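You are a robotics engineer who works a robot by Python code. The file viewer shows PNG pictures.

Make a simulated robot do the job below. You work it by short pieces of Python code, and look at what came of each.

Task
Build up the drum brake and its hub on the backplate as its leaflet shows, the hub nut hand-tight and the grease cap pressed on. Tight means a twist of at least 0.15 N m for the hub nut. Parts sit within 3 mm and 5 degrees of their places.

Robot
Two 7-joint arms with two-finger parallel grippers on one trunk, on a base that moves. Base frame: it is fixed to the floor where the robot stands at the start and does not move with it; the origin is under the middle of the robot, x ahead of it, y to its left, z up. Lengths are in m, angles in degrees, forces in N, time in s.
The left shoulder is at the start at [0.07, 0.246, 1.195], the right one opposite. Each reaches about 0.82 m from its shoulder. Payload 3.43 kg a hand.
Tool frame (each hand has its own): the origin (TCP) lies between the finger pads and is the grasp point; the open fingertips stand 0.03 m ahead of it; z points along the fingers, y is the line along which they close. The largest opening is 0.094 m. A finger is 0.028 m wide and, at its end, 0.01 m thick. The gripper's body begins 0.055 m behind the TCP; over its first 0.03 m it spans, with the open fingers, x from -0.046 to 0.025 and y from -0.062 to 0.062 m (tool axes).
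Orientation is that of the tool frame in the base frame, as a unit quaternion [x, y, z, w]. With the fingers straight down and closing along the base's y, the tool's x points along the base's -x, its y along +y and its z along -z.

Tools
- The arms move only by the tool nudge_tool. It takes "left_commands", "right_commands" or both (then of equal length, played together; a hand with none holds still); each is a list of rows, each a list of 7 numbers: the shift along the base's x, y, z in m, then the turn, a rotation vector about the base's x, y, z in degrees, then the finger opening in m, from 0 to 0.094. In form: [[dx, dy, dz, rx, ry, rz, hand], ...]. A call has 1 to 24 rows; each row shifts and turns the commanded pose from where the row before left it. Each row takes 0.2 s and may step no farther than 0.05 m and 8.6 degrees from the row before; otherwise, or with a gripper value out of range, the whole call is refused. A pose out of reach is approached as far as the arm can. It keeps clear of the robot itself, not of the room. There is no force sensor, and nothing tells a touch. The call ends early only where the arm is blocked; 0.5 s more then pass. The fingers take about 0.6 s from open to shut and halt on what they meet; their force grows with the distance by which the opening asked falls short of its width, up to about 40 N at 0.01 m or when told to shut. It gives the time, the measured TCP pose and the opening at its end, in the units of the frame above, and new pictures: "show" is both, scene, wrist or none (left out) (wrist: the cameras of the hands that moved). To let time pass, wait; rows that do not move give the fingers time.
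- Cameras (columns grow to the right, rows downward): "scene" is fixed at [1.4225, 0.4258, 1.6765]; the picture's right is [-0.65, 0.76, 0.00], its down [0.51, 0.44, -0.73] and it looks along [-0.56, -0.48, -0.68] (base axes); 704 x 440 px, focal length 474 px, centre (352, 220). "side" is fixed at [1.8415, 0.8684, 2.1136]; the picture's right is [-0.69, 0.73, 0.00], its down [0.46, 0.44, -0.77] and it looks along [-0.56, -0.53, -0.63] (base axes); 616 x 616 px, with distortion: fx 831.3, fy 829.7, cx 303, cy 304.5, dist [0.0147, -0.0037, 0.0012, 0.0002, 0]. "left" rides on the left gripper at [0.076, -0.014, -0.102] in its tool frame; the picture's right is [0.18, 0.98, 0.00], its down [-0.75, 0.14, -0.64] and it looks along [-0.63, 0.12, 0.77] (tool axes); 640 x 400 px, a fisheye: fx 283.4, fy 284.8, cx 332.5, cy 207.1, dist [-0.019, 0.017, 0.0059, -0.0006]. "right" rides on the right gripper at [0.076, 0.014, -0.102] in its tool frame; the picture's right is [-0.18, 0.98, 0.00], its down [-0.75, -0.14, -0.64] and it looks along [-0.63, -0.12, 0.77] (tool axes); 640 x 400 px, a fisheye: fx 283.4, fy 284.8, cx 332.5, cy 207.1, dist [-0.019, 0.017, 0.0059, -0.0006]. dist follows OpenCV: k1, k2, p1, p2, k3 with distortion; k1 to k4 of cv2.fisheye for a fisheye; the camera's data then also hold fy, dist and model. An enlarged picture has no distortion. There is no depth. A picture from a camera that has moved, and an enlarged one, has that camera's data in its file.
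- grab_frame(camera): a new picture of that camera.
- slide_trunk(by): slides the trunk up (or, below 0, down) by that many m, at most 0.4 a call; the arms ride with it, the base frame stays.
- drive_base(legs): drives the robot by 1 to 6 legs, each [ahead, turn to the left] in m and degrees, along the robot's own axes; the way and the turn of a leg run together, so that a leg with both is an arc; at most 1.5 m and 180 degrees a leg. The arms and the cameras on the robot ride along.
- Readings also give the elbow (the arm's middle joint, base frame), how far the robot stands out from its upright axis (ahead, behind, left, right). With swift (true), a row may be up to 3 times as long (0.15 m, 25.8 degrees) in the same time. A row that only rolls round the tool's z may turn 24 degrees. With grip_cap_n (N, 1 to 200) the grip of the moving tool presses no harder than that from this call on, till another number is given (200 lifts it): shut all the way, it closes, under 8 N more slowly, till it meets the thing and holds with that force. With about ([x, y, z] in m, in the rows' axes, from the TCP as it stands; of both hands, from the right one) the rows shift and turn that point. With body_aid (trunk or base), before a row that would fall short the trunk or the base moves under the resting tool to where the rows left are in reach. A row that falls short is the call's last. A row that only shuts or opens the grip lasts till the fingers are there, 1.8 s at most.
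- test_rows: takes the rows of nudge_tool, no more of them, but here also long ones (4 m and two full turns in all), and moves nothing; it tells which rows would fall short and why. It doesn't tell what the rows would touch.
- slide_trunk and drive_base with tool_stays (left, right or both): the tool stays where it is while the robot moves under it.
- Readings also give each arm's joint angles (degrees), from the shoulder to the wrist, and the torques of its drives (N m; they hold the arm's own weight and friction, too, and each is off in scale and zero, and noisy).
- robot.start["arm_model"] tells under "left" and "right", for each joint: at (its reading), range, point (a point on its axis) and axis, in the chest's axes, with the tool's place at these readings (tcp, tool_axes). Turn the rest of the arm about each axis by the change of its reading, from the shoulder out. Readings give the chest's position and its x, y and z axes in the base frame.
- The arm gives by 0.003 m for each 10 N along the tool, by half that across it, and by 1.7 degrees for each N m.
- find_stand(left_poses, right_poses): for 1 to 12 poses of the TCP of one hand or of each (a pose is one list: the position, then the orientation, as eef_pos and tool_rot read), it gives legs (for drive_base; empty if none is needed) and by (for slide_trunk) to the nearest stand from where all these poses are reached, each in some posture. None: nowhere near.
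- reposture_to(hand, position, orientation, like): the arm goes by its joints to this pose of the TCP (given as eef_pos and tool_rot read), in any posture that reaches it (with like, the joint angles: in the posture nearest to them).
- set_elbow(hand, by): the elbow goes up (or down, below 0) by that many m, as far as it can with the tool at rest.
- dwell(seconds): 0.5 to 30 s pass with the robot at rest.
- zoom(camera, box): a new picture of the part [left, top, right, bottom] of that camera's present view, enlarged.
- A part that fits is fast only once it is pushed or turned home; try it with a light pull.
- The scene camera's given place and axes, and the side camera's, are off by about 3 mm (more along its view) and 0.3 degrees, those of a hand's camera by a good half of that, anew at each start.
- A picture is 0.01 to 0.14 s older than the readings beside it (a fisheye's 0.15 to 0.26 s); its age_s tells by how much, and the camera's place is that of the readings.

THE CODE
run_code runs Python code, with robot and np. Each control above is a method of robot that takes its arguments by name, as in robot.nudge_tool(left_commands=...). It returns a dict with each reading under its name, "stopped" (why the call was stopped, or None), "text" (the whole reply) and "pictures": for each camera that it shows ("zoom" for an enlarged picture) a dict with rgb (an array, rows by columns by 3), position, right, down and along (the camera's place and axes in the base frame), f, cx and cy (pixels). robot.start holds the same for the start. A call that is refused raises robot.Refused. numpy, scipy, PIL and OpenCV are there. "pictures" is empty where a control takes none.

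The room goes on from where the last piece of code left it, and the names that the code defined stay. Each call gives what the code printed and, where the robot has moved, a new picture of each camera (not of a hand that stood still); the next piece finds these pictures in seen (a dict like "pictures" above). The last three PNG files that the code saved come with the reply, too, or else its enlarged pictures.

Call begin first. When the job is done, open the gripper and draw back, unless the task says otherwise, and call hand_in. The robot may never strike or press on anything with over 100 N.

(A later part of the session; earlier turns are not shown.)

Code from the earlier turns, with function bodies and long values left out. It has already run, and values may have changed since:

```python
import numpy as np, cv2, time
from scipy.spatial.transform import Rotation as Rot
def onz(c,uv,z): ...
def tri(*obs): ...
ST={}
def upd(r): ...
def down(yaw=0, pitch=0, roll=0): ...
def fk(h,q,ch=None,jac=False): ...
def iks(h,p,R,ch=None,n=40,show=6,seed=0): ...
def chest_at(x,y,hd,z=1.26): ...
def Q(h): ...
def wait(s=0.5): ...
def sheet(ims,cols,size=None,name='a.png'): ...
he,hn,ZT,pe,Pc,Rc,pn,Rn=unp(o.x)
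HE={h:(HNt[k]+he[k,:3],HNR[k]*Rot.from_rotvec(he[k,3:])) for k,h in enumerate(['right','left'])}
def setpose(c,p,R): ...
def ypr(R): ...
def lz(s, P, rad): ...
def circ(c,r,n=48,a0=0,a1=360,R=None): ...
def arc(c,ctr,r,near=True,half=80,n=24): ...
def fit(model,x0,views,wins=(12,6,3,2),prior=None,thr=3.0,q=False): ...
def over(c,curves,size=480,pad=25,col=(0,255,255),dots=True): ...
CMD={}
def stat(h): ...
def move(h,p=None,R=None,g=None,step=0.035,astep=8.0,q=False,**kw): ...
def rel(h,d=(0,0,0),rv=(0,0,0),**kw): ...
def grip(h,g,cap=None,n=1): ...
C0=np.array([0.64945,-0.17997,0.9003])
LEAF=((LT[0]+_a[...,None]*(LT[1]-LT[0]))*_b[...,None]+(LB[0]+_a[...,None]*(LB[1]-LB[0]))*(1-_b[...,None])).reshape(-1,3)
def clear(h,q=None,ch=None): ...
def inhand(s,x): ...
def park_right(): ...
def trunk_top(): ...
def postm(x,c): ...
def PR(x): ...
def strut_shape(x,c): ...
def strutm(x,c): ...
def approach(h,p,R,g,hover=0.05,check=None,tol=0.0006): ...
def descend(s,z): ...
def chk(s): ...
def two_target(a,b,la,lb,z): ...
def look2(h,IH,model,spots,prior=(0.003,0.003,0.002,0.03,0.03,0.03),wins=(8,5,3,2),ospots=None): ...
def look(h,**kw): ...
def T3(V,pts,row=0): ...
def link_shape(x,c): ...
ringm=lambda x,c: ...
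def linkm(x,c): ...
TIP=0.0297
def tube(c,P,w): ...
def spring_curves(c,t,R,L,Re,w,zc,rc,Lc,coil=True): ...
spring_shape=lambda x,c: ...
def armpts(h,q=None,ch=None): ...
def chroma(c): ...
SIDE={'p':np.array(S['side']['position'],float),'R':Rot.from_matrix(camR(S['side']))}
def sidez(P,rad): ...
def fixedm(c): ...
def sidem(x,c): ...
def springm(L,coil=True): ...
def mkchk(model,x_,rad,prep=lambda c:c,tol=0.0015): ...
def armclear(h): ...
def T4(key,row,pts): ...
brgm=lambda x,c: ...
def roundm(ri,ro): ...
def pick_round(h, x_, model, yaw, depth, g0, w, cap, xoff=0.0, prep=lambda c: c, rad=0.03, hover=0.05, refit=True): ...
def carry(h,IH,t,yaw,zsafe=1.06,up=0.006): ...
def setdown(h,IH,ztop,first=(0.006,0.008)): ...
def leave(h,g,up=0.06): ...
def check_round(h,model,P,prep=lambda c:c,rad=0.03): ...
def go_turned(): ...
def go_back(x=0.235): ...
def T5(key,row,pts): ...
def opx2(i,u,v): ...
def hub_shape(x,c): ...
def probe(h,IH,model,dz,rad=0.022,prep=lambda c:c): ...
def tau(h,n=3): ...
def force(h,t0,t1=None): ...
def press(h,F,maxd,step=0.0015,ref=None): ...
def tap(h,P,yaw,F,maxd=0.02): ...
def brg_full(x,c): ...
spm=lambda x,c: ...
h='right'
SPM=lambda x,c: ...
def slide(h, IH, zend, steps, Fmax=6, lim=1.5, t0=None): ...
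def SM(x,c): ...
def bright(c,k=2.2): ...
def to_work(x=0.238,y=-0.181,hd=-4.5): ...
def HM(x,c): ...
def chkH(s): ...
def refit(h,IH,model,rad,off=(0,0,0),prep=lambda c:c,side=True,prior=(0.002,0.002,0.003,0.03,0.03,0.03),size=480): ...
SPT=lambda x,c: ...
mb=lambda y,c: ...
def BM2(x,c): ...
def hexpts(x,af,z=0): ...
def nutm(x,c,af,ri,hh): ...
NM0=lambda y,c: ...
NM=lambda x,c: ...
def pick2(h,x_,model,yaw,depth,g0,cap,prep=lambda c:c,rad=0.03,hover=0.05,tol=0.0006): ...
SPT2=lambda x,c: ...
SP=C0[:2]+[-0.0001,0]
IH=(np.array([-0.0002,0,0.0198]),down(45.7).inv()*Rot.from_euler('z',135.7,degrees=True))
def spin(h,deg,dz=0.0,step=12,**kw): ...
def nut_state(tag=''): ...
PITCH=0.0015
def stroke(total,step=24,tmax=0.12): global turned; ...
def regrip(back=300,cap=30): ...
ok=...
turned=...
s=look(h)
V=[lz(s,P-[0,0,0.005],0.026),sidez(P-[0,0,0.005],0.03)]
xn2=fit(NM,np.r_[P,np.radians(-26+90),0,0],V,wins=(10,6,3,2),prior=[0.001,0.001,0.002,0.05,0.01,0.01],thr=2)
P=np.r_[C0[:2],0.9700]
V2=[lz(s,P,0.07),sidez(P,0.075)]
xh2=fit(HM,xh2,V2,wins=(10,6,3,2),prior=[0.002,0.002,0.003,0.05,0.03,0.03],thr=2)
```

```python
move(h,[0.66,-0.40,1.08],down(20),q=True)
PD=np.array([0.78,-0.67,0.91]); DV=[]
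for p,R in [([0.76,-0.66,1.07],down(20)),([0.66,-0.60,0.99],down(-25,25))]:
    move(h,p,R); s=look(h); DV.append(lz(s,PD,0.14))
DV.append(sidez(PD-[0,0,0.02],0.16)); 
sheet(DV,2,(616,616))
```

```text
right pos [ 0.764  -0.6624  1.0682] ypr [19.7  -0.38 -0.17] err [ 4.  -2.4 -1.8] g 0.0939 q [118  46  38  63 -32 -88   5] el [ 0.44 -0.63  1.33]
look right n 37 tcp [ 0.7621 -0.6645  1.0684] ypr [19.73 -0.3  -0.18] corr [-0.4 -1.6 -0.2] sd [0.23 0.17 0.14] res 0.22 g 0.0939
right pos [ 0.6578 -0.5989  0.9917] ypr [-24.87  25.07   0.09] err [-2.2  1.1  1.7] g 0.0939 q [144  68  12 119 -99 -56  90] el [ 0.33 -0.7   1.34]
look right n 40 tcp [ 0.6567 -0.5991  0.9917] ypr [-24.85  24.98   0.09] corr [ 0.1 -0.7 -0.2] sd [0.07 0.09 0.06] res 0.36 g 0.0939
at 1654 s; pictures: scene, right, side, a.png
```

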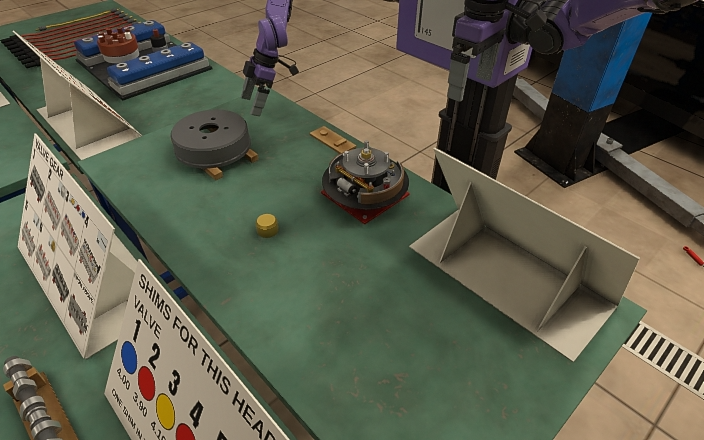

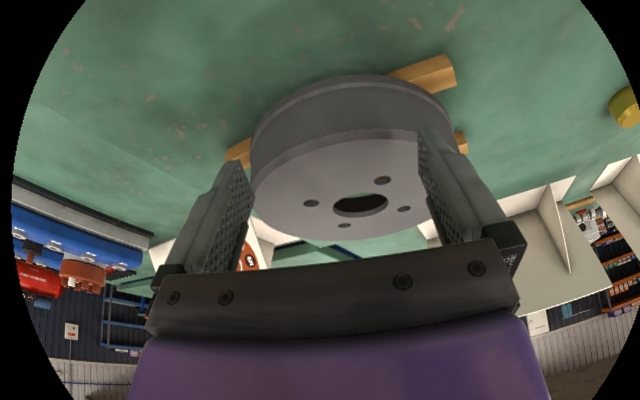

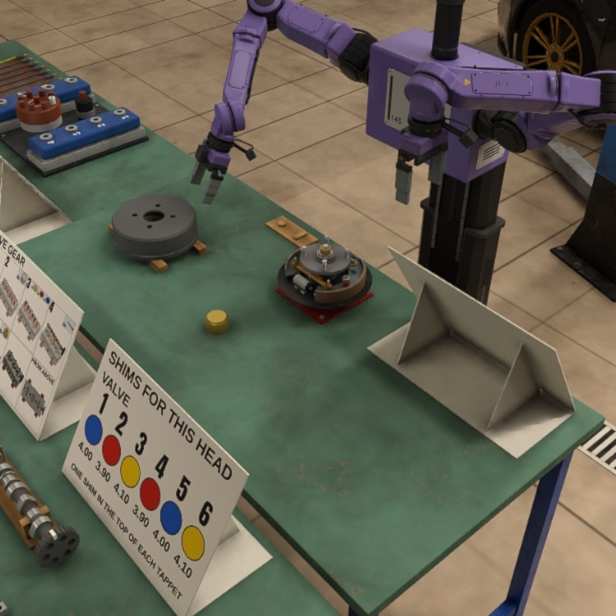

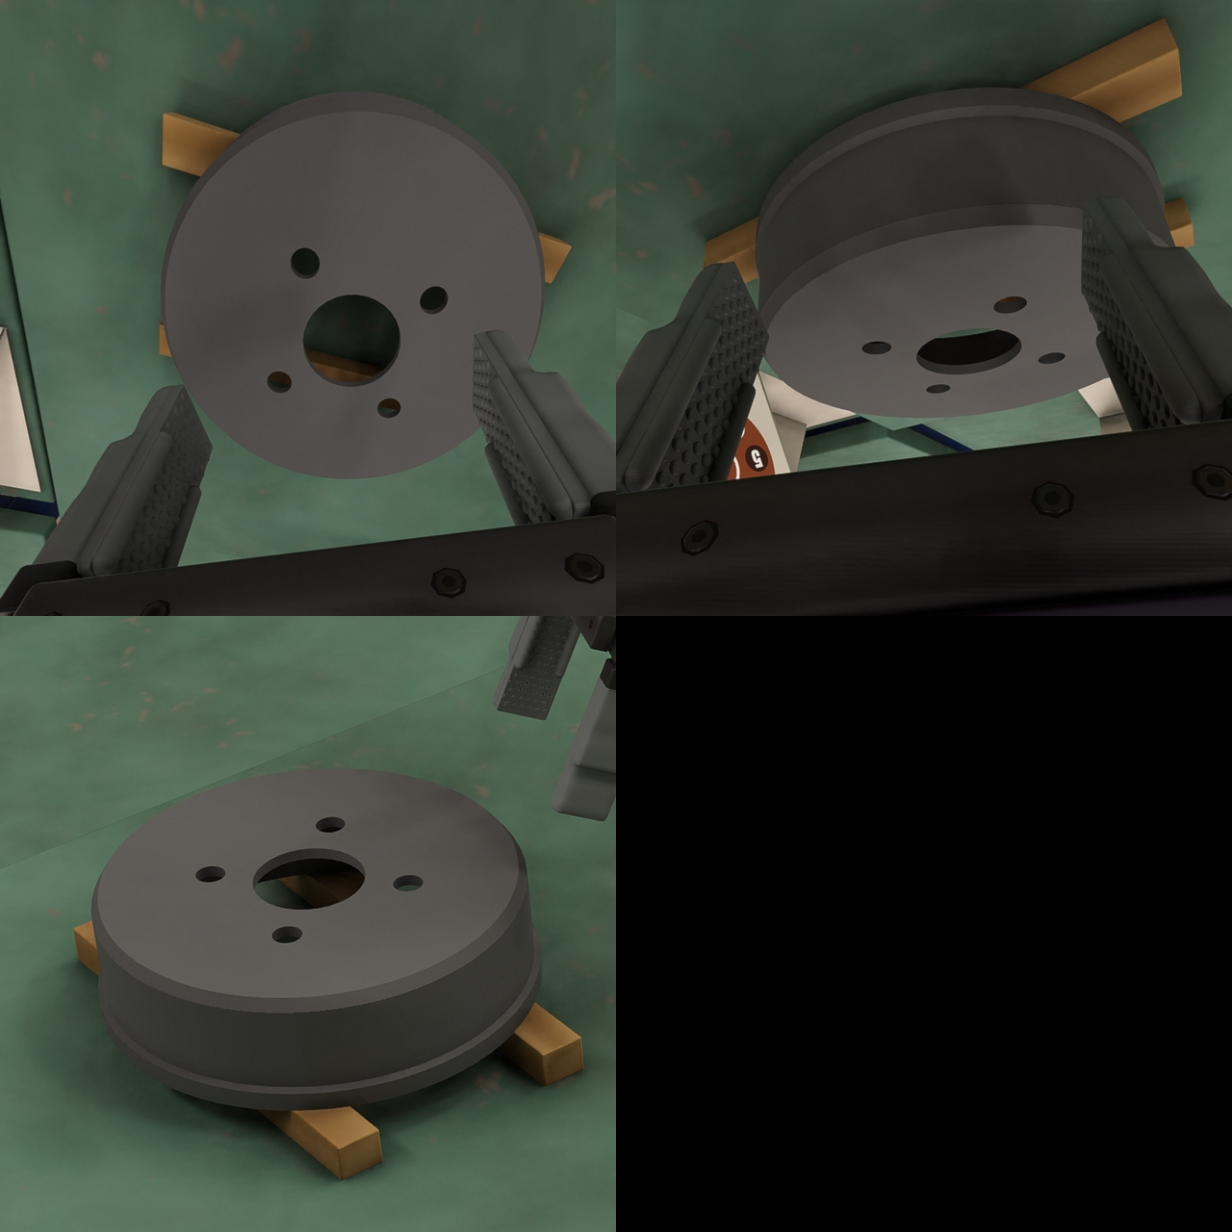

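```python
k=DV[2]['rgb'].shape[1]/616; k0=DV[0]['rgb'].shape[1]/616
H4=[tri((DV[0],np.array(a)*k0),(DV[2],np.array(b)*k)) for a,b in [((305,263),(330,208)),((434,300),(408,267)),((389,408),(287,318)),((279,382),(210,258))]]
print(H4); Hc=np.mean([q[0] for q in H4],0); aD=np.arctan2(*(H4[0][0]-Hc)[[1,0]]); print(Hc,np.degrees(aD),np.linalg.norm(H4[0][0]-Hc))
def drum_shape(x,c):
    # x: cx,cy,ztop,yaw, r_hole,R_stud,r_stud,r_top, z_ch,r_wall, z_lip,r_lip,z_bot, z_under
    a=lambda z:[x[0],x[1],z]
    out=[circ(x[:3],x[4],40),circ(x[:3],x[7],72)]+[circ([x[0]+x[5]*np.cos(x[3]+i*np.pi/2),x[1]+x[5]*np.sin(x[3]+i*np.pi/2),x[2]],x[6],12) for i in range(4)]
    out+=[arc(c,a(x[8]),x[9],True,55)]
    if c['position'][2]-x[2]<1.5*np.hypot(c['position'][0]-x[0],c['position'][1]-x[1]): out+=[arc(c,a(x[10]),x[11],True,50),arc(c,a(x[10]),x[9],True,50),arc(c,a(x[12]),x[11],True,50),arc(c,a(x[13]),x[4],False,50)]
    return out
xD0=np.r_[Hc,aD,0.028,0.05,0.007,0.104,Hc[2]-0.005,0.108,0.876,0.112,0.868,Hc[2]-0.005]
sheet([over(c,drum_shape(xD0,c),616,pad=30) for c in DV],2)
```

```text
[(array([ 0.7515, -0.6805,  0.9324]), array([0.0002, 0.0002])), (array([ 0.7591, -0.6097,  0.9324]), array([0.0002, 0.0002])), (array([ 0.8297, -0.6173,  0.9326]), array([0.0001, 0.0001])), (array([ 0.8223, -0.6881,  0.9322]), array([0., 0.]))]
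[ 0.7906 -0.6489  0.9324] -141.10451325908122 0.0503202370009405
at 1654 s; pictures: a.png
```

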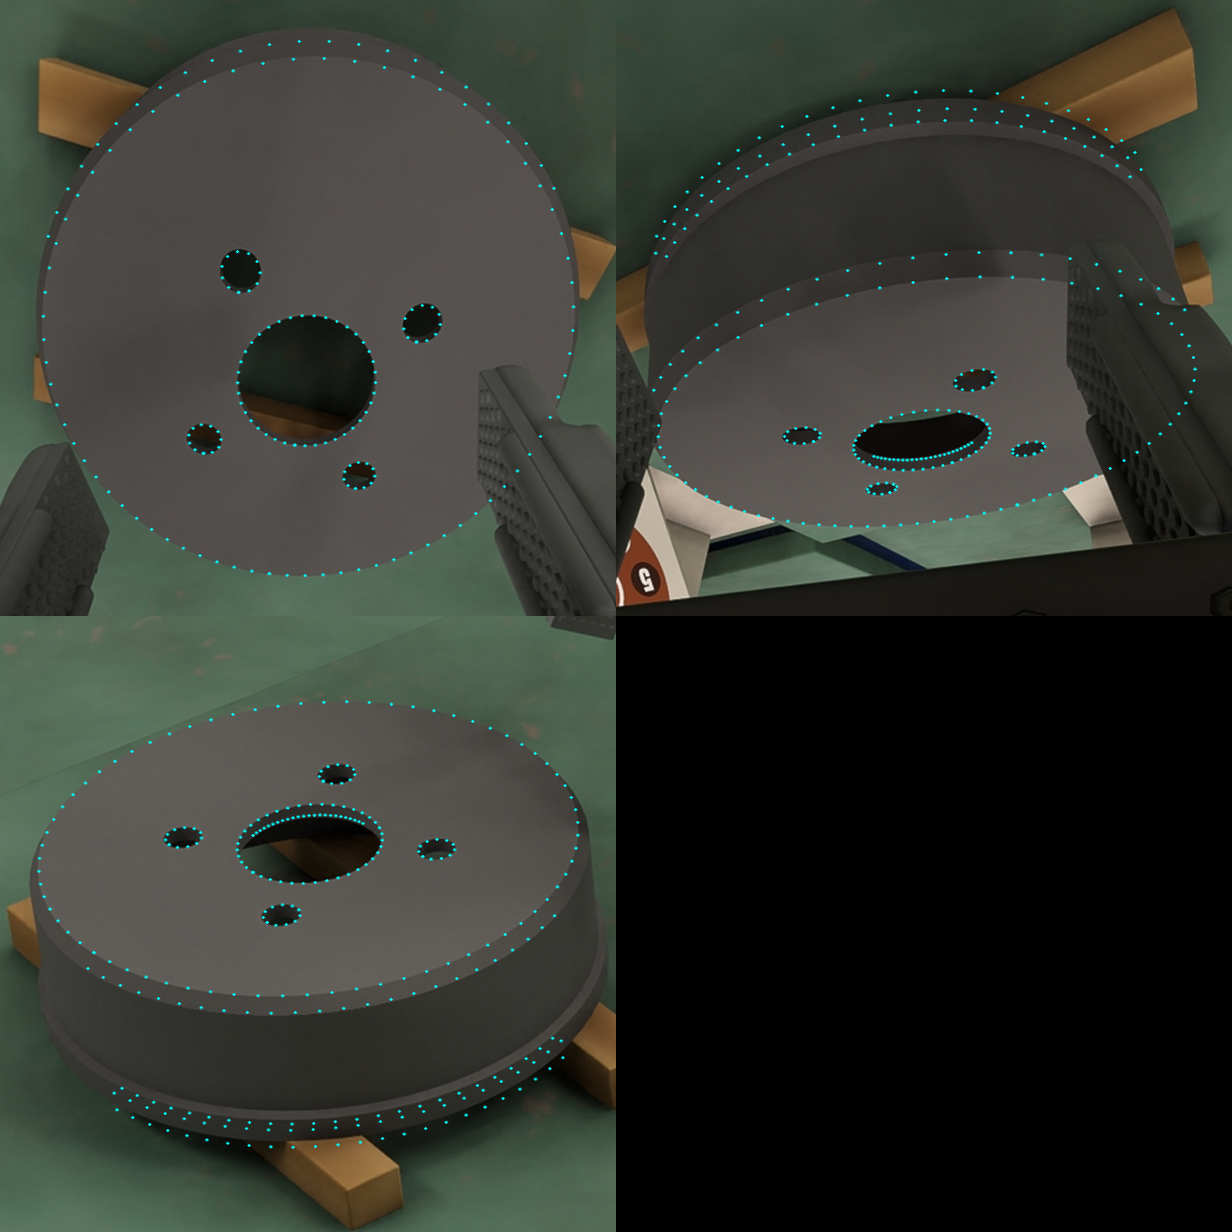

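```python
xD0[10]=0.8825; xD0[12]=0.8725
xD=fit(drum_shape,xD0,DV,wins=(5,4,3,2),thr=1.0)
print(np.round(xD,4),np.degrees(xD[3]))
for uv,z in [((341,534),0.872),((380,516),0.872),((343,564),ZT),((383,545),ZT),((545,437),0.872),((582,421),0.872),((547,470),ZT),((75,313),0.872)]:
    print(onz(DV[2],np.array(uv)*k,z).round(4))
sheet([over(c,drum_shape(xD,c),616,pad=30) for c in DV[1:]],2)
```

```text
fit [0.79071, -0.6492, 0.93248, -2.46319, 0.02785, 0.05018, 0.00729, 0.10438, 0.9264, 0.10825, 0.88216, 0.11267, 0.87167, 0.92637] sd [0.02 0.02 0.02 0.84 0.03 0.04 0.03 0.03 0.07 0.06 0.08 0.08 0.11 0.05] n 713 / 744 med px 0.21
[ 0.7907 -0.6492  0.9325 -2.4632  0.0279  0.0502  0.0073  0.1044  0.9264  0.1083  0.8822  0.1127  0.8717  0.9264] -141.13011015788982
[ 0.8768 -0.5277  0.872 ]
[ 0.8545 -0.5254  0.872 ]
[ 0.8748 -0.5323  0.8503]
[ 0.8515 -0.5301  0.8503]
[ 0.7556 -0.5173  0.872 ]
[ 0.7338 -0.5143  0.872 ]
[ 0.7548 -0.5192  0.8503]
[ 0.8505 -0.7764  0.872 ]
at 1654 s; pictures: a.png
```

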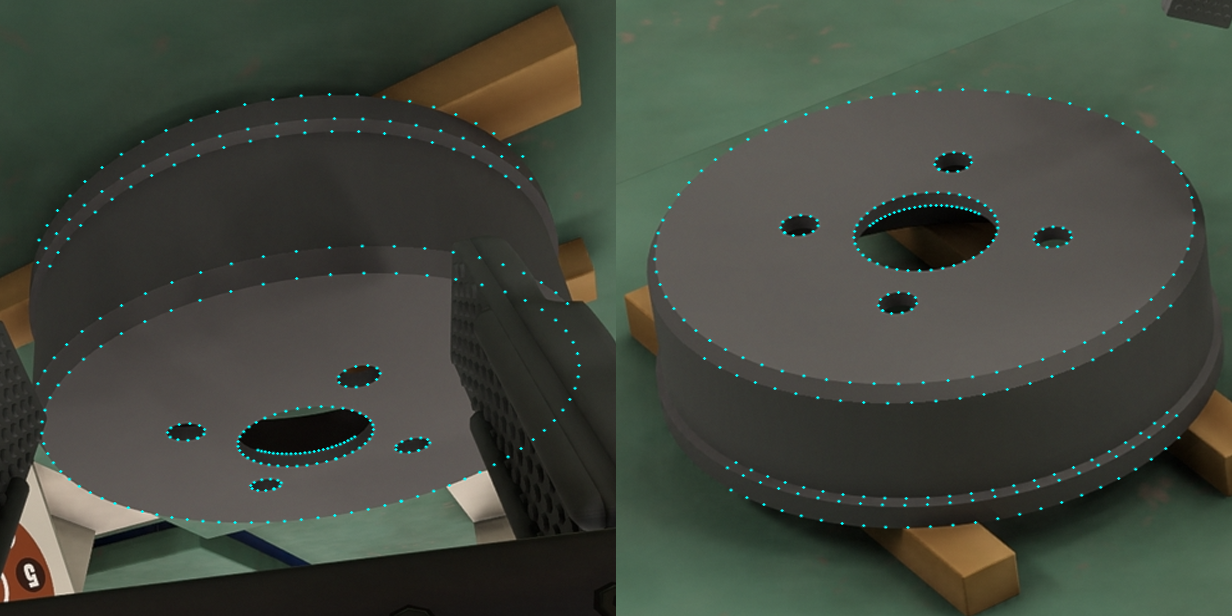

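```python
move(h,[0.56,-0.66,1.05],down(-10),q=True); move(h,[0.36,-0.78,1.0],down(0)); a1=robot.grab_frame(camera='right')['pictures']['right']
move(h,[0.36,-0.78,1.0],down(70)); a2=robot.grab_frame(camera='right')['pictures']['right']
a3=robot.grab_frame(camera='left')['pictures']['left']
sheet([a1,a2],1,(1120,700)); print(ST['stands out'],ST['robot x, y, heading'])
sd_=setpose(seen['side'],SIDE['p'],SIDE['R'])
for uv,z in [((146,141),0.86),((44,175),0.86),((140,118),0.92),((30,150),0.92),((68,222),0.85),((22,243),0.85),((218,166),0.85)]: print(uv,onz(sd_,uv,z).round(3))
```

```text
right pos [ 0.3622 -0.7779  1.0022] ypr [-0.11  0.11  0.11] err [2.2 2.1 2.2] g 0.0939 q [171  35 -66 117  -2 -32 -57] el [ 0.29 -0.62  1.48]
right pos [ 0.3617 -0.7773  0.9987] ypr [69.89  0.2   0.28] err [ 1.7  2.7 -1.3] g 0.0939 q [ 170   35  -65  117   -2  -32 -127] el [ 0.29 -0.62  1.47]
[0.492, 0.272, 0.546, 0.691] [0.2043, -0.1749, -4.2]
(146, 141) [ 0.474 -1.095  0.86 ]
(44, 175) [ 0.811 -1.146  0.86 ]
(140, 118) [ 0.458 -1.133  0.92 ]
(30, 150) [ 0.808 -1.202  0.92 ]
(68, 222) [ 0.899 -0.899  0.85 ]
(22, 243) [ 1.04  -0.902  0.85 ]
(218, 166) [ 0.411 -0.829  0.85 ]
at 1660 s; pictures: scene, right, side, a.png
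```

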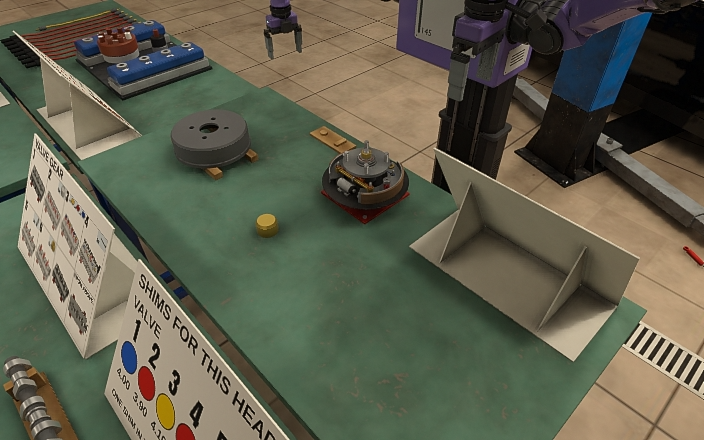

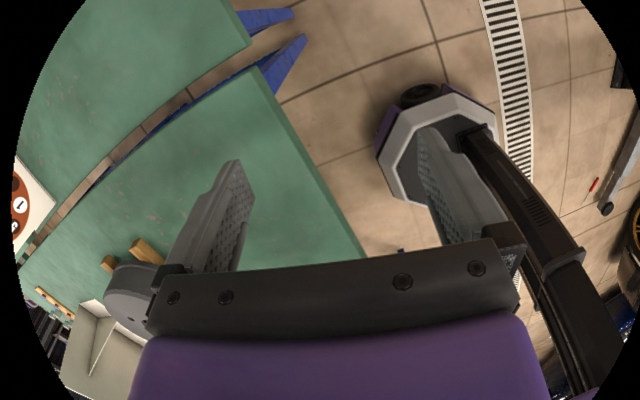

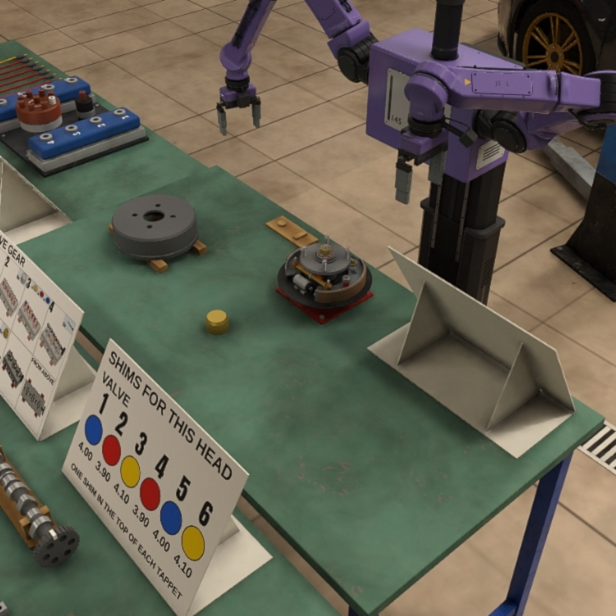

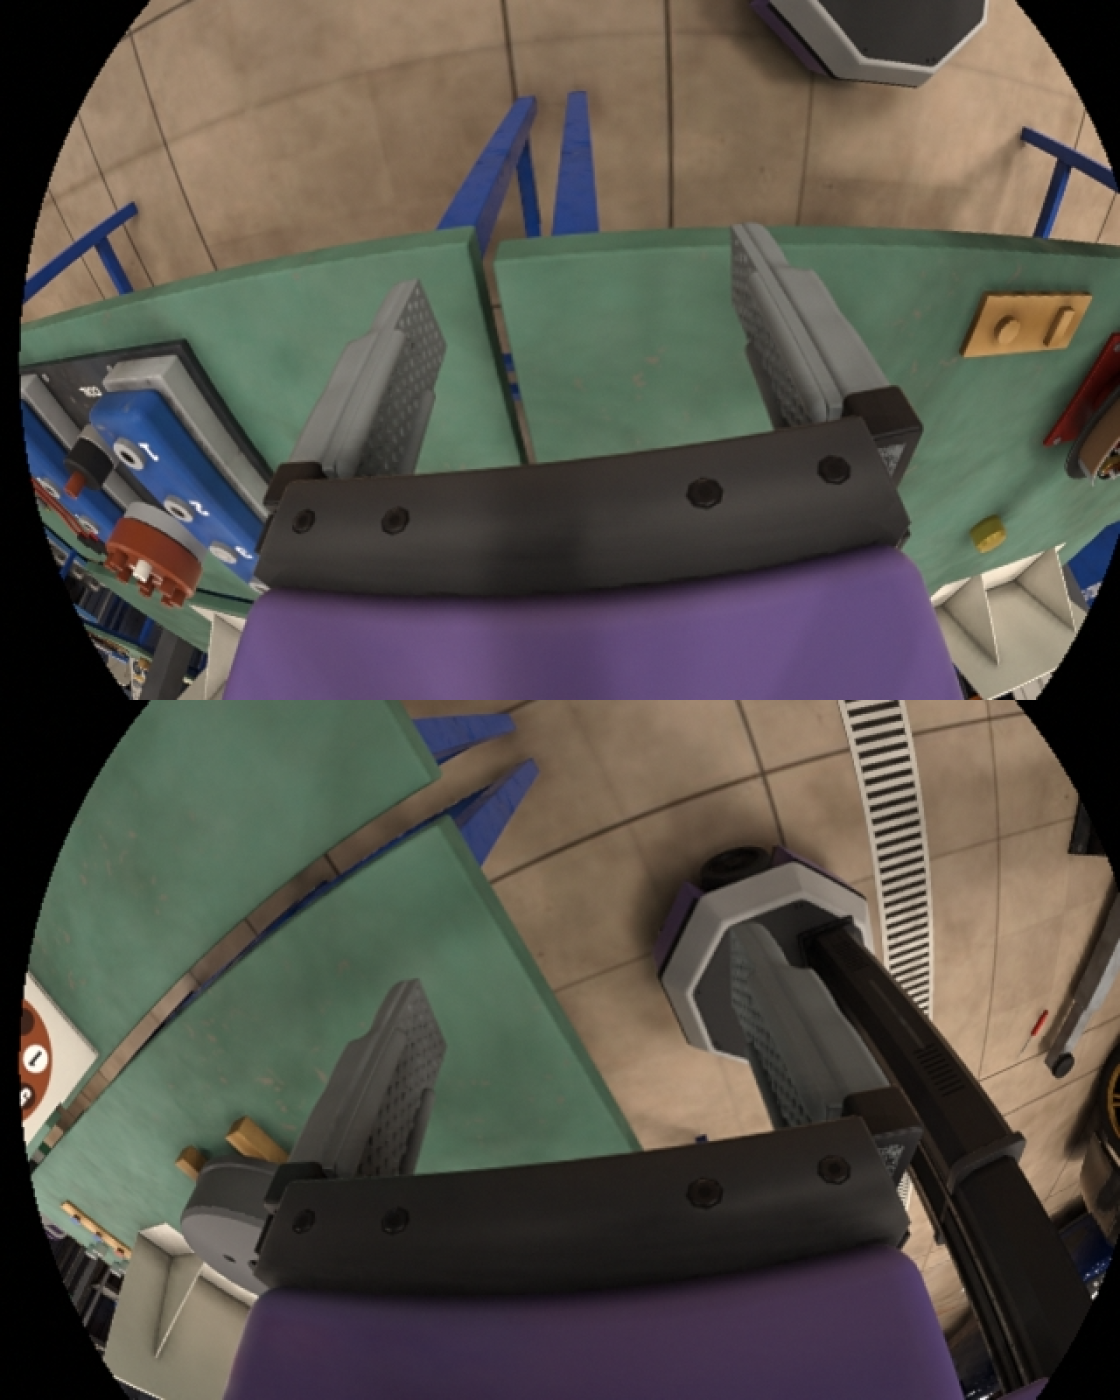

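```python
f=640/1120
def P1(uv,z): return onz(a1,np.array(uv)*f,z).round(3)
def P2(uv,z): return onz(a2,np.array([uv[0],uv[1]-700])*f,z).round(3)
print('leg foot',P1((568,93),0),P1((586,92),0),P2((532,760),0),P2((537,772),0)); print('bench corner',P1((495,262),ZT),P2((445,817),ZT),'edge',P1((900,248),ZT))
print('engine plate corner',P1((182,346),0.858),P2((95,1055),0.853))
for z in (0.2,0.3): print(z,[P2(uv,z)[:2]-[0.2043,-0.1749] for uv in [(664,975),(692,1043),(704,893),(797,864),(865,900),(745,1060)]])
print(tri((a1,np.array((835,78))*f),(a2,np.array((664,275))*f)))
print(LEAF.shape, HE['right'][0],HE['left'][0])
import dis
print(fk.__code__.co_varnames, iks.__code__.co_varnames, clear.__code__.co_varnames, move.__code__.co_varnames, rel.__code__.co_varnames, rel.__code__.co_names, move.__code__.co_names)
o=fk('right',Q('right')); print([np.shape(i) if not isinstance(i,Rot) else 'Rot' for i in o]); print(o[2] if len(o)>2 else ''); print(chest_at(0.3,-0.5,10))
```

```text
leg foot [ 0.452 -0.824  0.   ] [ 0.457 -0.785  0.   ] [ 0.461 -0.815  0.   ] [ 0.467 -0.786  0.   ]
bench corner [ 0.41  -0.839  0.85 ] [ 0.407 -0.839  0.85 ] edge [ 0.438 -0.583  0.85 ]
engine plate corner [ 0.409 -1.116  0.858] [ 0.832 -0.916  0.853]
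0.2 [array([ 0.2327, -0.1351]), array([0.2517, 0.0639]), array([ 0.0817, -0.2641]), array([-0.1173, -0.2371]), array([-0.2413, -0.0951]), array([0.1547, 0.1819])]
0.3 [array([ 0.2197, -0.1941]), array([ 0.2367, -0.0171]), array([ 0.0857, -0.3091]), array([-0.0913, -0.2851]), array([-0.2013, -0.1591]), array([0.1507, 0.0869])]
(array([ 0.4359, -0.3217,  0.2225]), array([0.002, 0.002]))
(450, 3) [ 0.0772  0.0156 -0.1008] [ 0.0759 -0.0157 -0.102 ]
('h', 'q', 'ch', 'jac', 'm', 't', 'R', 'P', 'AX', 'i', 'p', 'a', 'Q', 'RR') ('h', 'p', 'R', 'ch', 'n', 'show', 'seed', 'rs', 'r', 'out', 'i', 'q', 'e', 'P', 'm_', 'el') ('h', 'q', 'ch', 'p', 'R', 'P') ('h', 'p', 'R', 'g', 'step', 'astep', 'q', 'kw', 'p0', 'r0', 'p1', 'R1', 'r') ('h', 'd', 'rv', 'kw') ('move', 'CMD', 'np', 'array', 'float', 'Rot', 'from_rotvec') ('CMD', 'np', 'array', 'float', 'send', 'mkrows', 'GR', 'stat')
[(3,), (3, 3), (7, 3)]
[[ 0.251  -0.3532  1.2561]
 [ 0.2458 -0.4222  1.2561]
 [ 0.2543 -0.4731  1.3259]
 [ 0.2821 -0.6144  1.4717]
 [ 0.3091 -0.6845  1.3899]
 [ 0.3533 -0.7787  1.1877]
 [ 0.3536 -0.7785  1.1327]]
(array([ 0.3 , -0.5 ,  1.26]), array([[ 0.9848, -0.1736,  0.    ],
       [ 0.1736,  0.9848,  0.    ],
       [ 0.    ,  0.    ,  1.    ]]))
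at 1660 s; pictures: none, as the robot has not moved
```

```python
HD=0.0620; RL=0.1127
def rim_pose(Dc,phi,sgn,th=20,e=0.010,out=0.0):
    # Dc: centre of the drum's top face; returns TCP pose for a clamp over the drum's height
    t=np.radians(th); u=np.array([np.cos(np.radians(phi)),np.sin(np.radians(phi)),0]); z=np.array([0,0,1.])
    d=-np.cos(t)*u-np.sin(t)*z; n=-np.sin(t)*u+np.cos(t)*z; g=(HD+e*np.sin(t))/np.cos(t)
    K=np.array(Dc)+RL*u-[0,0,HD]; p=K+(e-TIP)*d+g/2*n+out*u; y=sgn*n
    return p,Rot.from_matrix(np.column_stack([np.cross(y,d),y,d])),g
DP=xD[:3].copy(); DS=np.r_[xh2[:2],0.9671]
def best(hh,p,R,ch,n=24):
    r=[o for o in iks(hh,p,R,ch,n=n,show=0)]
    r.sort(key=lambda o:-o[0]); return r
for nm,Dc,phi,st,zc in [('pick',DP,78,(0.33,-0.47,-20),1.11),('place',DS,168,(0.34,-0.47,60),1.145)]:
    ch=chest_at(*st,z=zc)
    for hh,ph in (('left',phi),('right',phi+180)):
        for sgn in (1,-1):
            p,R,g=rim_pose(Dc,ph,sgn); r=best(hh,p,R,ch); print(nm,hh,sgn,'cam dir',R.apply([1,0,0]).round(2),'g %.4f'%g)
            for m,q,el in r[:1]+r[len(r)//3:len(r)//3+1]+r[2*len(r)//3:2*len(r)//3+1]: print('    m %.0f'%m,np.round(q),el.round(2))
```

```text
pick left 1 cam dir [ 0.98 -0.21 -0.  ] g 0.0696
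    m 36 [ 53.  63. 111. 108. 125.  46.   2.] [ 0.68 -0.07  1.02]
    m 25 [ 44.  61. 122. 108. 117.  50.   5.] [ 0.67 -0.08  1.  ]
    m 0 [100.  60.  55. 108.  11. -38. 172.] [ 0.71 -0.09  1.12]
pick left -1 cam dir [-0.98  0.21  0.  ] g 0.0696
    m 36 [ 60.  64. 102. 108. -26. -44.  22.] [ 0.68 -0.07  1.04]
    m 36 [111.  54.  41. 108.  27. -39. -20.] [ 0.72 -0.11  1.16]
    m 5 [ 83.  63.  75. 108. 152.  39. 167.] [ 0.7  -0.08  1.08]
pick right 1 cam dir [-0.98  0.21  0.  ] g 0.0696
    m 58 [ 88.  52.  71.  86.   8. -70.   6.] [ 0.42 -0.99  1.09]
    m 40 [ 61.  52. 107.  86. -14. -77.  23.] [ 0.4  -0.98  1.02]
    m 10 [ 116.  -13.  -23.   86.  131. -123.  -17.] [ 0.57 -0.76  1.21]
pick right -1 cam dir [ 0.98 -0.21  0.  ] g 0.0696
    m 40 [ 63.  53. 105.  86. 124.  76. -20.] [ 0.4  -0.98  1.03]
    m 20 [  47.   48.  127.   86.  -24.  -84. -147.] [ 0.39 -0.97  0.98]
    m 6 [  76.   53.   87.   86.   -2.  -72. -166.] [ 0.41 -0.99  1.06]
place left 1 cam dir [0.21 0.98 0.  ] g 0.0696
    m 10 [  52.   58.  100.  134. -125.  -21.  -74.] [ 0.03 -0.06  1.04]
    m 10 [106.  47.  46. 134. 136. -20.  45.] [ 0.09 -0.01  1.19]
    m 4 [ 93.  54.  59. 134. 160. -13.  12.] [ 0.06 -0.02  1.14]
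place left -1 cam dir [-0.21 -0.98  0.  ] g 0.0696
    m 10 [  15.   46.  136.  134.   50.   43. -118.] [ 0.03 -0.13  0.94]
    m 10 [ 49.  58. 102. 134.  46.  22. -87.] [ 0.03 -0.06  1.03]
    m 10 [ 80.  57.  71. 134.   6.  12. -32.] [ 0.05 -0.03  1.11]
place right 1 cam dir [-0.21 -0.98  0.  ] g 0.0696
    m 54 [ 85.  67.  74.  90.   9. -94.  11.] [ 0.87 -0.55  1.13]
    m 30 [ 88.  67.  71.  90. 134.  94. 134.] [ 0.87 -0.55  1.13]
    m 18 [  42.   63.  129.   90.   -6. -104.   29.] [ 0.86 -0.56  1.05]
place right -1 cam dir [0.21 0.98 0.  ] g 0.0696
    m 41 [ 66.  68.  99.  90. 123.  97. -41.] [ 0.87 -0.56  1.09]
    m 21 [ 44.  64. 126.  90. 110. 103. -37.] [ 0.86 -0.56  1.05]
    m 1 [  89.   67.   69.   90.   11.  -93. -171.] [ 0.87 -0.55  1.13]
at 1660 s; pictures: none, as the robot has not moved
```

```python
def fam(hh,p,R,ch,k=4):
    r=[o for o in iks(hh,p,R,ch,n=40,show=0) if o[1][5]<0 and abs(o[1][6])<120 and o[1][2]>0]; r.sort(key=lambda o:o[2][2])
    for m,q,el in r[::max(1,len(r)//k)]: print('    m %.0f'%m,np.round(q),el.round(2),clear(hh,q,ch))
    return r
B=(0.335,-0.485)
for nm,Dc,phi,hd,zc in [('pick',DP,72,-20,1.10),('place',DS,162,68,1.135)]:
    ch=chest_at(*B,hd,z=zc); print(nm,'drum in chest',(ch[1].T@(Dc-ch[0])).round(3))
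    for hh,ph,sgn in (('left',phi,-1),('right',phi+180,1)):
        p,R,g=rim_pose(Dc,ph,sgn,th=20); print(' ',hh,p.round(3)); fam(hh,p,R,ch)
```

```text
pick drum in chest [ 0.484  0.002 -0.168]
  left [ 0.828 -0.536  0.91 ]
    m 0 [ 28.  49. 147. 103. -42. -74.  44.] [ 0.66 -0.12  0.93] [0.163 0.163 0.451]
    m 0 [ 28.  49. 147. 103. -42. -74.  44.] [ 0.66 -0.12  0.93] [0.163 0.163 0.451]
    m 36 [ 55.  62. 111. 103. -24. -58.  26.] [ 0.69 -0.09  1.02] [0.127 0.127 0.451]
    m 38 [ 57.  62. 109. 103. -23. -57.  25.] [ 0.69 -0.09  1.02] [0.126 0.126 0.451]
    m 41 [108.  56.  47. 103.  19. -49.  -9.] [ 0.72 -0.12  1.14] [0.139 0.139 0.451]
    m 41 [126.  36.  18. 103.  59. -60. -32.] [ 0.73 -0.19  1.22] [0.232 0.234 0.451]
  right [ 0.754 -0.763  0.91 ]
    m 0 [ 31.  45. 147.  98. -40. -82.  45.] [ 0.37 -0.96  0.93] [0.831 0.955 0.802]
    m 0 [ 31.  45. 147.  98. -40. -82.  45.] [ 0.37 -0.96  0.93] [0.831 0.955 0.802]
    m 35 [ 56.  58. 112.  98. -22. -64.  26.] [ 0.37 -1.01  1.01] [0.831 0.955 0.802]
    m 38 [ 58.  58. 109.  98. -20. -64.  25.] [ 0.37 -1.01  1.02] [0.831 0.955 0.802]
    m 46 [106.  53.  48.  98.  20. -56.  -7.] [ 0.41 -1.01  1.14] [0.831 0.955 0.802]
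    m 46 [124.  32.  17.  98.  61. -67. -29.] [ 0.47 -0.95  1.22] [0.831 0.953 0.802]
place drum in chest [ 0.401 -0.177 -0.168]
  left [ 0.535 -0.143  0.945]
    m 0 [ 13.  18. 147. 120. -88. -75.  71.] [ 0.09 -0.22  0.87] [0.524 0.263 0.185]
    m 24 [ 80.  45.  78. 120. -56. -13.  44.] [ 0.04 -0.06  1.09] [0.567 0.263 0.185]
    m 24 [ 95.  41.  62. 120.  19.  -8. -26.] [ 0.06 -0.05  1.14] [0.571 0.263 0.185]
    m 24 [104.  36.  53. 120.  63. -13. -62.] [ 0.08 -0.05  1.18] [0.57  0.263 0.185]
    m 0 [140. -23.  13. 120. 138. -84. -47.] [ 0.31 -0.2   1.32] [0.475 0.263 0.185]
  right [ 0.762 -0.216  0.945]
    m 0 [ 17.  83. 147. 101.  -1. -89.  17.] [ 0.87 -0.59  1.09] [0.542 0.394 0.283]
    m 0 [ 17.  83. 147. 101.  -1. -89.  17.] [ 0.87 -0.59  1.09] [0.542 0.394 0.283]
    m 5 [ 22.  83. 142. 101.  -0. -89.  17.] [ 0.87 -0.59  1.09] [0.542 0.394 0.283]
    m 43 [ 84.  86.  76. 101.   5. -86.  10.] [ 0.87 -0.58  1.12] [0.542 0.394 0.283]
    m 43 [ 99.  85.  60. 101.   6. -86.   9.] [ 0.87 -0.58  1.13] [0.542 0.394 0.283]
at 1660 s; pictures: none, as the robot has not moved
```

```python
from scipy.optimize import least_squares
def ik1(hh,p,R,ch,q0,q3=None,elz=None):
    Rm=R.as_matrix()
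    def res(q):
        t,Rq,P=fk(hh,q,ch)[:3]
        r=np.r_[(t-p)*1000,Rot.from_matrix(Rq@Rm.T).as_rotvec(degrees=True)*3,(q-q0)*0.002]
        if elz is not None: r=np.r_[r,(P[3][2]-elz)*100]
        return r
    o=least_squares(res,np.array(q0,float),max_nfev=60); return o.x,np.abs(o.fun[:6]).max()
q0={'left':np.array([85,60,75,105,0,-50,5.]),'right':np.array([85,60,75,98,0,-60,5.])}
import time; t_=time.time()
for th in (20,30):
  for st in [(0.335,-0.485,68),(0.28,-0.53,66),(0.22,-0.56,64),(0.22,-0.56,55),(0.28,-0.53,50),(0.18,-0.60,60),(0.30,-0.48,45)]:
    ch=chest_at(*st,z=1.135); line=[]
    for hh,ph,sgn in (('left',161,-1),('right',341,1)):
        p,R,g=rim_pose(DS,ph,sgn,th=th)
        for dz in ((-0.06,0.03) if hh=='left' else (0,)):
            q,e=ik1(hh,p,R,ch,q0[hh],elz=1.135+dz); line.append(str(np.round(q).astype(int).tolist())+('' if e<1 else '!'))
    print(th,st,'leg %.2f'%np.hypot(st[0]-0.457,st[1]+0.785),*line)
print(time.time()-t_)
```

```text
20 (0.335, -0.485, 68) leg 0.32 [75, 45, 83, 119, -58, -17, 46] [101, 38, 57, 119, 42, -12, -45] [117, 85, 41, 102, 7, -84, 7]
20 (0.28, -0.53, 66) leg 0.31 [76, 37, 85, 105, -44, -21, 36] [100, 31, 58, 105, 35, -17, -30] [97, 70, 60, 81, 18, -95, 8]
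20 (0.22, -0.56, 64) leg 0.33 [77, 28, 85, 91, -35, -24, 31] [99, 22, 58, 91, 37, -22, -24] [95, 52, 52, 53, 39, -113, 10]
20 (0.22, -0.56, 55) leg 0.33 [75, 43, 87, 101, -45, -20, 38] [100, 36, 56, 101, 40, -16, -33] [95, 17, 0, 31, 107, -137, 14]
20 (0.28, -0.53, 50) leg 0.31 [67, 63, 92, 121, -64, -16, 51] [105, 56, 51, 121, 50, -10, -54] [93, 37, 58, 59, 32, -103, 9]
20 (0.18, -0.6, 60) leg 0.33 [77, 26, 87, 79, -27, -29, 26] [99, 19, 55, 79, 40, -29, -19] [84, 26, 32, 13, 81, -136, 24]!
20 (0.3, -0.48, 45) leg 0.34 [56, 73, 99, 135, -107, -12, 90] [111, 65, 41, 135, -242, -9, 235] [93, 40, 62, 70, 24, -99, 8]
30 (0.335, -0.485, 68) leg 0.32 [75, 42, 89, 119, -79, -32, 78] [100, 37, 64, 119, -57, -12, 58] [-57, 93, 221, 107, -7, -80, 17]
30 (0.28, -0.53, 66) leg 0.31 [76, 34, 90, 105, -68, -34, 68] [99, 30, 65, 105, -32, -16, 38] [95, 73, 68, 87, 2, -89, 16]
30 (0.22, -0.56, 64) leg 0.33 [77, 25, 91, 90, -60, -36, 62] [98, 21, 64, 90, -16, -21, 27] [94, 57, 66, 62, 14, -103, 15]
30 (0.22, -0.56, 55) leg 0.33 [75, 40, 93, 100, -70, -33, 70] [100, 35, 63, 100, -32, -16, 39] [93, 36, 59, 45, 27, -110, 15]
30 (0.28, -0.53, 50) leg 0.31 [69, 59, 97, 121, -83, -31, 82] [104, 55, 59, 121, -67, -11, 68] [92, 41, 69, 66, 10, -95, 15]
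30 (0.18, -0.6, 60) leg 0.33 [77, 23, 93, 78, -52, -39, 54] [99, 18, 62, 78, -2, -27, 20] [89, 24, 25, 15, 75, -132, 21]!
30 (0.3, -0.48, 45) leg 0.34 [60, 69, 102, 135, 60, 30, -93] [109, 64, 52, 135, 48, 13, -61] [92, 43, 71, 76, 6, -92, 16]
2.4754183292388916
at 1660 s; pictures: none, as the robot has not moved
```

```python
def both_ik(Dc,phi,st,zc,out=0,th=20):
    ch=chest_at(*st,z=zc); o=[]
    for hh,ph,sgn in (('left',phi,-1),('right',phi+180,1)):
        p,R,g=rim_pose(Dc,ph,sgn,th=th,out=out); q,e=ik1(hh,p,R,ch,q0[hh],elz=zc+0.01); o.append((q,e,clear(hh,q,ch)))
    print('  ',np.round(Dc,3),phi,st,*[str(np.round(q).astype(int).tolist())+('' if e<1 else '!')+str(cl) for q,e,cl in o]); return o
B=np.array([0.335,-0.485])
both_ik(DP,72,(*B,-20),1.10); both_ik(DP,72,(*B,-20),1.10,out=0.05)
for rel_ in [(0.40,-0.06),(0.434,-0.06)]:
    print(rel_)
    for hd in (-20,0,15,25,35,52):
        c,s_=np.cos(np.radians(hd)),np.sin(np.radians(hd)); Dc=np.r_[B+[c*rel_[0]-s_*rel_[1],s_*rel_[0]+c*rel_[1]],DP[2]+0.15]
        both_ik(Dc,92+hd,(*B,hd),1.25)
print('place'); both_ik(DS,144,(*B,52),1.135); both_ik(DS,144,(*B,52),1.135,out=0.05)
```

```text
[ 0.791 -0.649  0.932] 72 (np.float64(0.335), np.float64(-0.485), -20) [98, 60, 59, 103, 8, -49, -1][0.125 0.125 0.451] [98, 56, 60, 98, 10, -56, 0][0.831 0.955 0.802]
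   [ 0.791 -0.649  0.932] 72 (np.float64(0.335), np.float64(-0.485), -20) [100, 65, 57, 101, 9, -58, 1][0.099 0.099 0.42 ] [99, 61, 58, 96, 12, -64, 1][0.831 1.002 0.847]
(0.4, -0.06)
   [ 0.69  -0.678  1.082] 72 (np.float64(0.335), np.float64(-0.485), -20) [100, 63, 57, 123, -1, -29, -4][0.182 0.182 0.419] [109, 77, 47, 115, 2, -58, 2][0.847 0.977 0.806]
   [ 0.735 -0.545  1.082] 92 (np.float64(0.335), np.float64(-0.485), 0) [100, 63, 57, 123, -1, -29, -4][0.194 0.136 0.263] [109, 77, 47, 115, 2, -58, 2][0.807 0.857 0.681]
   [ 0.737 -0.439  1.082] 107 (np.float64(0.335), np.float64(-0.485), 15) [100, 63, 57, 123, -1, -29, -4][0.303 0.146 0.17 ] [109, 77, 47, 115, 2, -58, 2][0.765 0.75  0.575]
   [ 0.723 -0.37   1.082] 117 (np.float64(0.335), np.float64(-0.485), 25) [100, 63, 57, 123, -1, -29, -4][0.385 0.148 0.148] [109, 77, 47, 115, 2, -58, 2][0.731 0.672 0.501]
   [ 0.697 -0.305  1.082] 127 (np.float64(0.335), np.float64(-0.485), 35) [100, 63, 57, 123, -1, -29, -4][0.464 0.172 0.169] [109, 77, 47, 115, 2, -58, 2][0.695 0.588 0.425]
   [ 0.629 -0.207  1.082] 144 (np.float64(0.335), np.float64(-0.485), 52) [100, 63, 57, 123, -1, -29, -4][0.58  0.271 0.193] [109, 77, 47, 115, 2, -58, 2][0.626 0.437 0.298]
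(0.434, -0.06)
   [ 0.722 -0.69   1.082] 72 (np.float64(0.335), np.float64(-0.485), -20) [98, 58, 59, 116, 3, -33, -4][0.195 0.195 0.439] [103, 71, 54, 107, 6, -61, 2][0.847 0.986 0.817]
   [ 0.769 -0.545  1.082] 92 (np.float64(0.335), np.float64(-0.485), 0) [98, 58, 59, 116, 3, -33, -4][0.183 0.134 0.271] [103, 71, 54, 107, 6, -61, 2][0.807 0.86  0.685]
   [ 0.77  -0.431  1.082] 107 (np.float64(0.335), np.float64(-0.485), 15) [98, 58, 59, 116, 3, -33, -4][0.285 0.126 0.158] [103, 71, 54, 107, 6, -61, 2][0.765 0.749 0.573]
   [ 0.754 -0.356  1.082] 117 (np.float64(0.335), np.float64(-0.485), 25) [98, 58, 59, 116, 3, -33, -4][0.367 0.12  0.12 ] [103, 71, 54, 107, 6, -61, 2][0.731 0.667 0.494]
   [ 0.725 -0.285  1.082] 127 (np.float64(0.335), np.float64(-0.485), 35) [98, 58, 59, 116, 3, -33, -4][0.448 0.14  0.136] [103, 71, 54, 107, 6, -61, 2][0.695 0.58  0.413]
   [ 0.649 -0.18   1.082] 144 (np.float64(0.335), np.float64(-0.485), 52) [98, 58, 59, 116, 3, -33, -4][0.57  0.248 0.16 ] [103, 71, 54, 107, 6, -61, 2][0.626 0.423 0.276]
place
   [ 0.649 -0.18   0.967] 144 (np.float64(0.335), np.float64(-0.485), 52) [98, 59, 59, 116, 3, -33, -4][0.522 0.198 0.14 ] [103, 71, 54, 107, 6, -61, 1][0.612 0.435 0.306]
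   [ 0.649 -0.18   0.967] 144 (np.float64(0.335), np.float64(-0.485), 52) [101, 66, 56, 116, 2, -42, -2][0.542 0.23  0.137] [107, 75, 50, 103, 8, -70, 3][0.612 0.48  0.347]
at 1660 s; pictures: none, as the robot has not moved
```

```python
for uv,z in [((745,848),0.1),((705,868),0.1),((778,848),0.1),((657,960),0.08),((680,888),0.08)]:
    v=P2(uv,z)[:2]-[0.2043,-0.1749]; print(uv,v,np.linalg.norm(v).round(3))
def repost(hh,p,R,like):
    r=upd(robot.reposture_to(hand=hh,position=[float(v) for v in p],orientation=[float(v) for v in R.as_quat()],like=[float(v) for v in like])); CMD[hh]=(np.array(p,float),R); stat(hh); 
    if r['stopped']: print('stopped',r['stopped'])
move(h,[0.42,-0.72,1.12],down(30))
repost(h,[0.58,-0.55,1.12],down(50),[115,60,60,105,-45,-105,20])
move(h,[0.645,-0.25,1.10],down(84),q=True)
xh=xh2.copy(); Rg=down(np.degrees(xh[3])-45); pg=xh[:3]+[0,0,TIP-0.0042]
s=approach(h,pg+[0,0,0.008],Rg,0.054,hover=0.05,check=None,tol=0.0005)
c=lz(s,xh[:3],0.07); xx=fit(HM,xh,[c],wins=(8,4,2),prior=[1,1,0.0003,1,0.002,0.002],thr=2); print((xx-xh)*1000); sheet([over(c,HM(xx,c),480,pad=40)],1)
```

```text
(745, 848) [-0.0463 -0.2731] 0.277
(705, 868) [ 0.0517 -0.2701] 0.275
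(778, 848) [-0.1153 -0.2421] 0.268
(657, 960) [ 0.2447 -0.1081] 0.268
(680, 888) [ 0.1197 -0.2461] 0.274
right pos [ 0.4211 -0.7156  1.1203] ypr [29.91 -0.09 -0.33] err [1.1 4.4 0.3] g 0.0939 q [158   0 -61 126  41 -54 -98] el [ 0.38 -0.46  1.52]
right pos [ 0.5805 -0.5504  1.1204] ypr [50.05  0.15  0.31] err [ 0.5 -0.4  0.4] g 0.0939 q [ 133   84   54  123  -45 -114   21] el [ 0.28 -0.71  1.29]
right pos [ 0.6482 -0.1812  1.0534] ypr [84.16 -0.16 -0.01] err [-0.7 -1.6 -0.2] g 0.054 q [109  12  68  96 -48 -85  14] el [ 0.53 -0.48  1.34]
look right n 29 tcp [ 0.6481 -0.1812  1.055 ] ypr [84.15 -0.14 -0.12] corr [0.2 0.7 0.5] sd [0.13 0.17 0.12] res 0.27 g 0.054
  servo n 27 err mm [-1.58  0.07  1.76] deg [-0.2  -0.25  0.2 ]
  servo n 28 err mm [ 0.17 -0.52 -0.45] deg [0.21 0.06 0.19]
  servo n 28 err mm [ 0.24 -0.49 -0.45] deg [0.19 0.05 0.19]
fit [0.64861, -0.17971, 0.97002, 2.24952, -4e-05, 0.00021] sd [0.02 0.02 0.05 0.73 0.85 0.95] n 142 / 174 med px 0.28
[-0.3152 -0.0816 -0.0925 -0.3958 -1.5144  0.5295]
at 1673 s; pictures: scene, right, side, a.png
```

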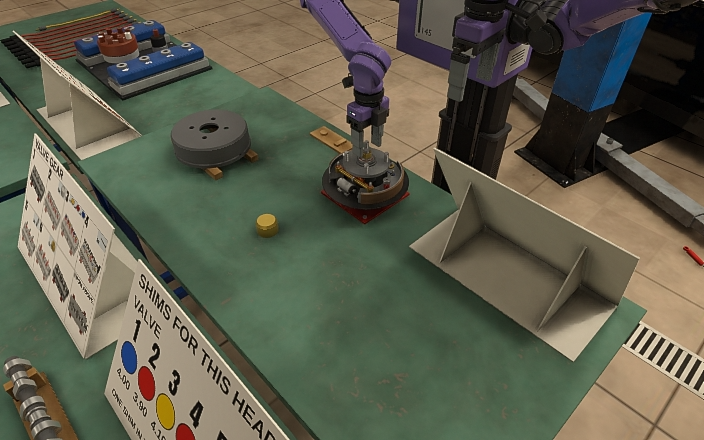

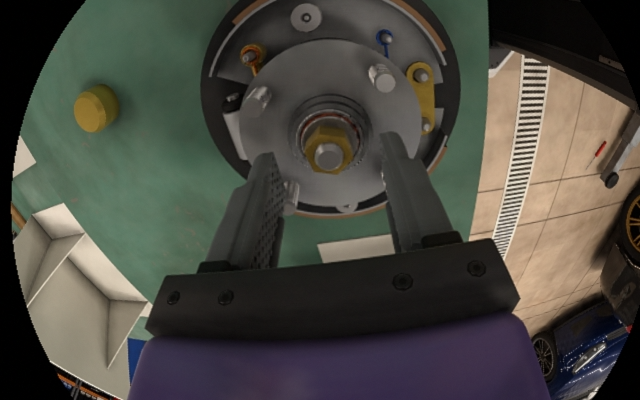

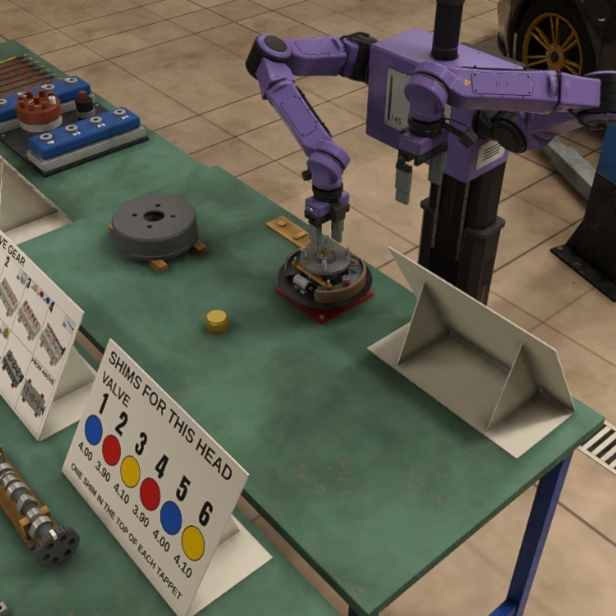

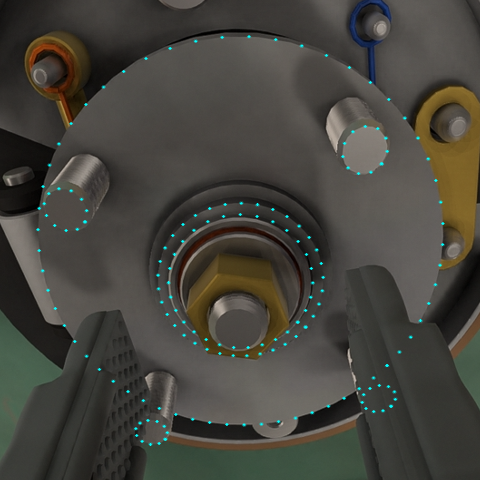

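```python
s=descend(s,pg[2]); print('tip above step',(s['p'][2]-TIP-(xh[2]-0.005))*1000)
grip(h,0.0,cap=25); s=look(h,q=True); IH=inhand(s,xh); y0=ypr(s['R'])[0]; tot=0
for d in (1,2,3,4,4,4):
    rel(h,rv=[0,0,-d],q=True); tot+=d; s=look(h,q=True); T=ST['right_joint torques']; print(tot,'turned %.1f'%(y0-ypr(s['R'])[0]),'tau7',T[6],s['g'])
    if T[6]>0.45: print('stiff'); break
s,x,I2,ims=refit(h,IH,HM,0.07,(0,0,-0.005),prior=(0.001,0.001,0.001,0.1,0.01,0.01)); print((x[:3]-C0)*1000,np.degrees(x[3])); sheet(ims,2)
```

```text
tip above step 0.4188237870582645
right grip 0.0476
1 turned 0.9 tau7 0.06 0.0476
3 turned 2.9 tau7 0.0 0.0476
6 turned 5.9 tau7 0.06 0.0476
10 turned 10.2 tau7 0.02 0.0476
14 turned 14.3 tau7 0.0 0.0476
18 turned 18.0 tau7 0.02 0.0476
look right n 19 tcp [ 0.649  -0.1793  0.9953] ypr [66.22  0.12 -0.08] corr [-0.3 -0.1 -0.1] sd [0.1  0.19 0.12] res 0.34 g 0.0476
fit [0.64901, -0.17983, 0.97002, 1.9345, 0.0022, 0.00212] sd [0.02 0.02 0.02 0.62 0.53 0.53] n 265 / 348 med px 0.33
  in-hand change mm [0.12 0.15 0.22] deg [-0.17  0.32  0.07] tilt [0.13 0.12] g 0.0476
[-0.4441  0.1397 69.7214] 110.83845511551915
at 1685 s; pictures: scene, right, left, side, a.png
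```

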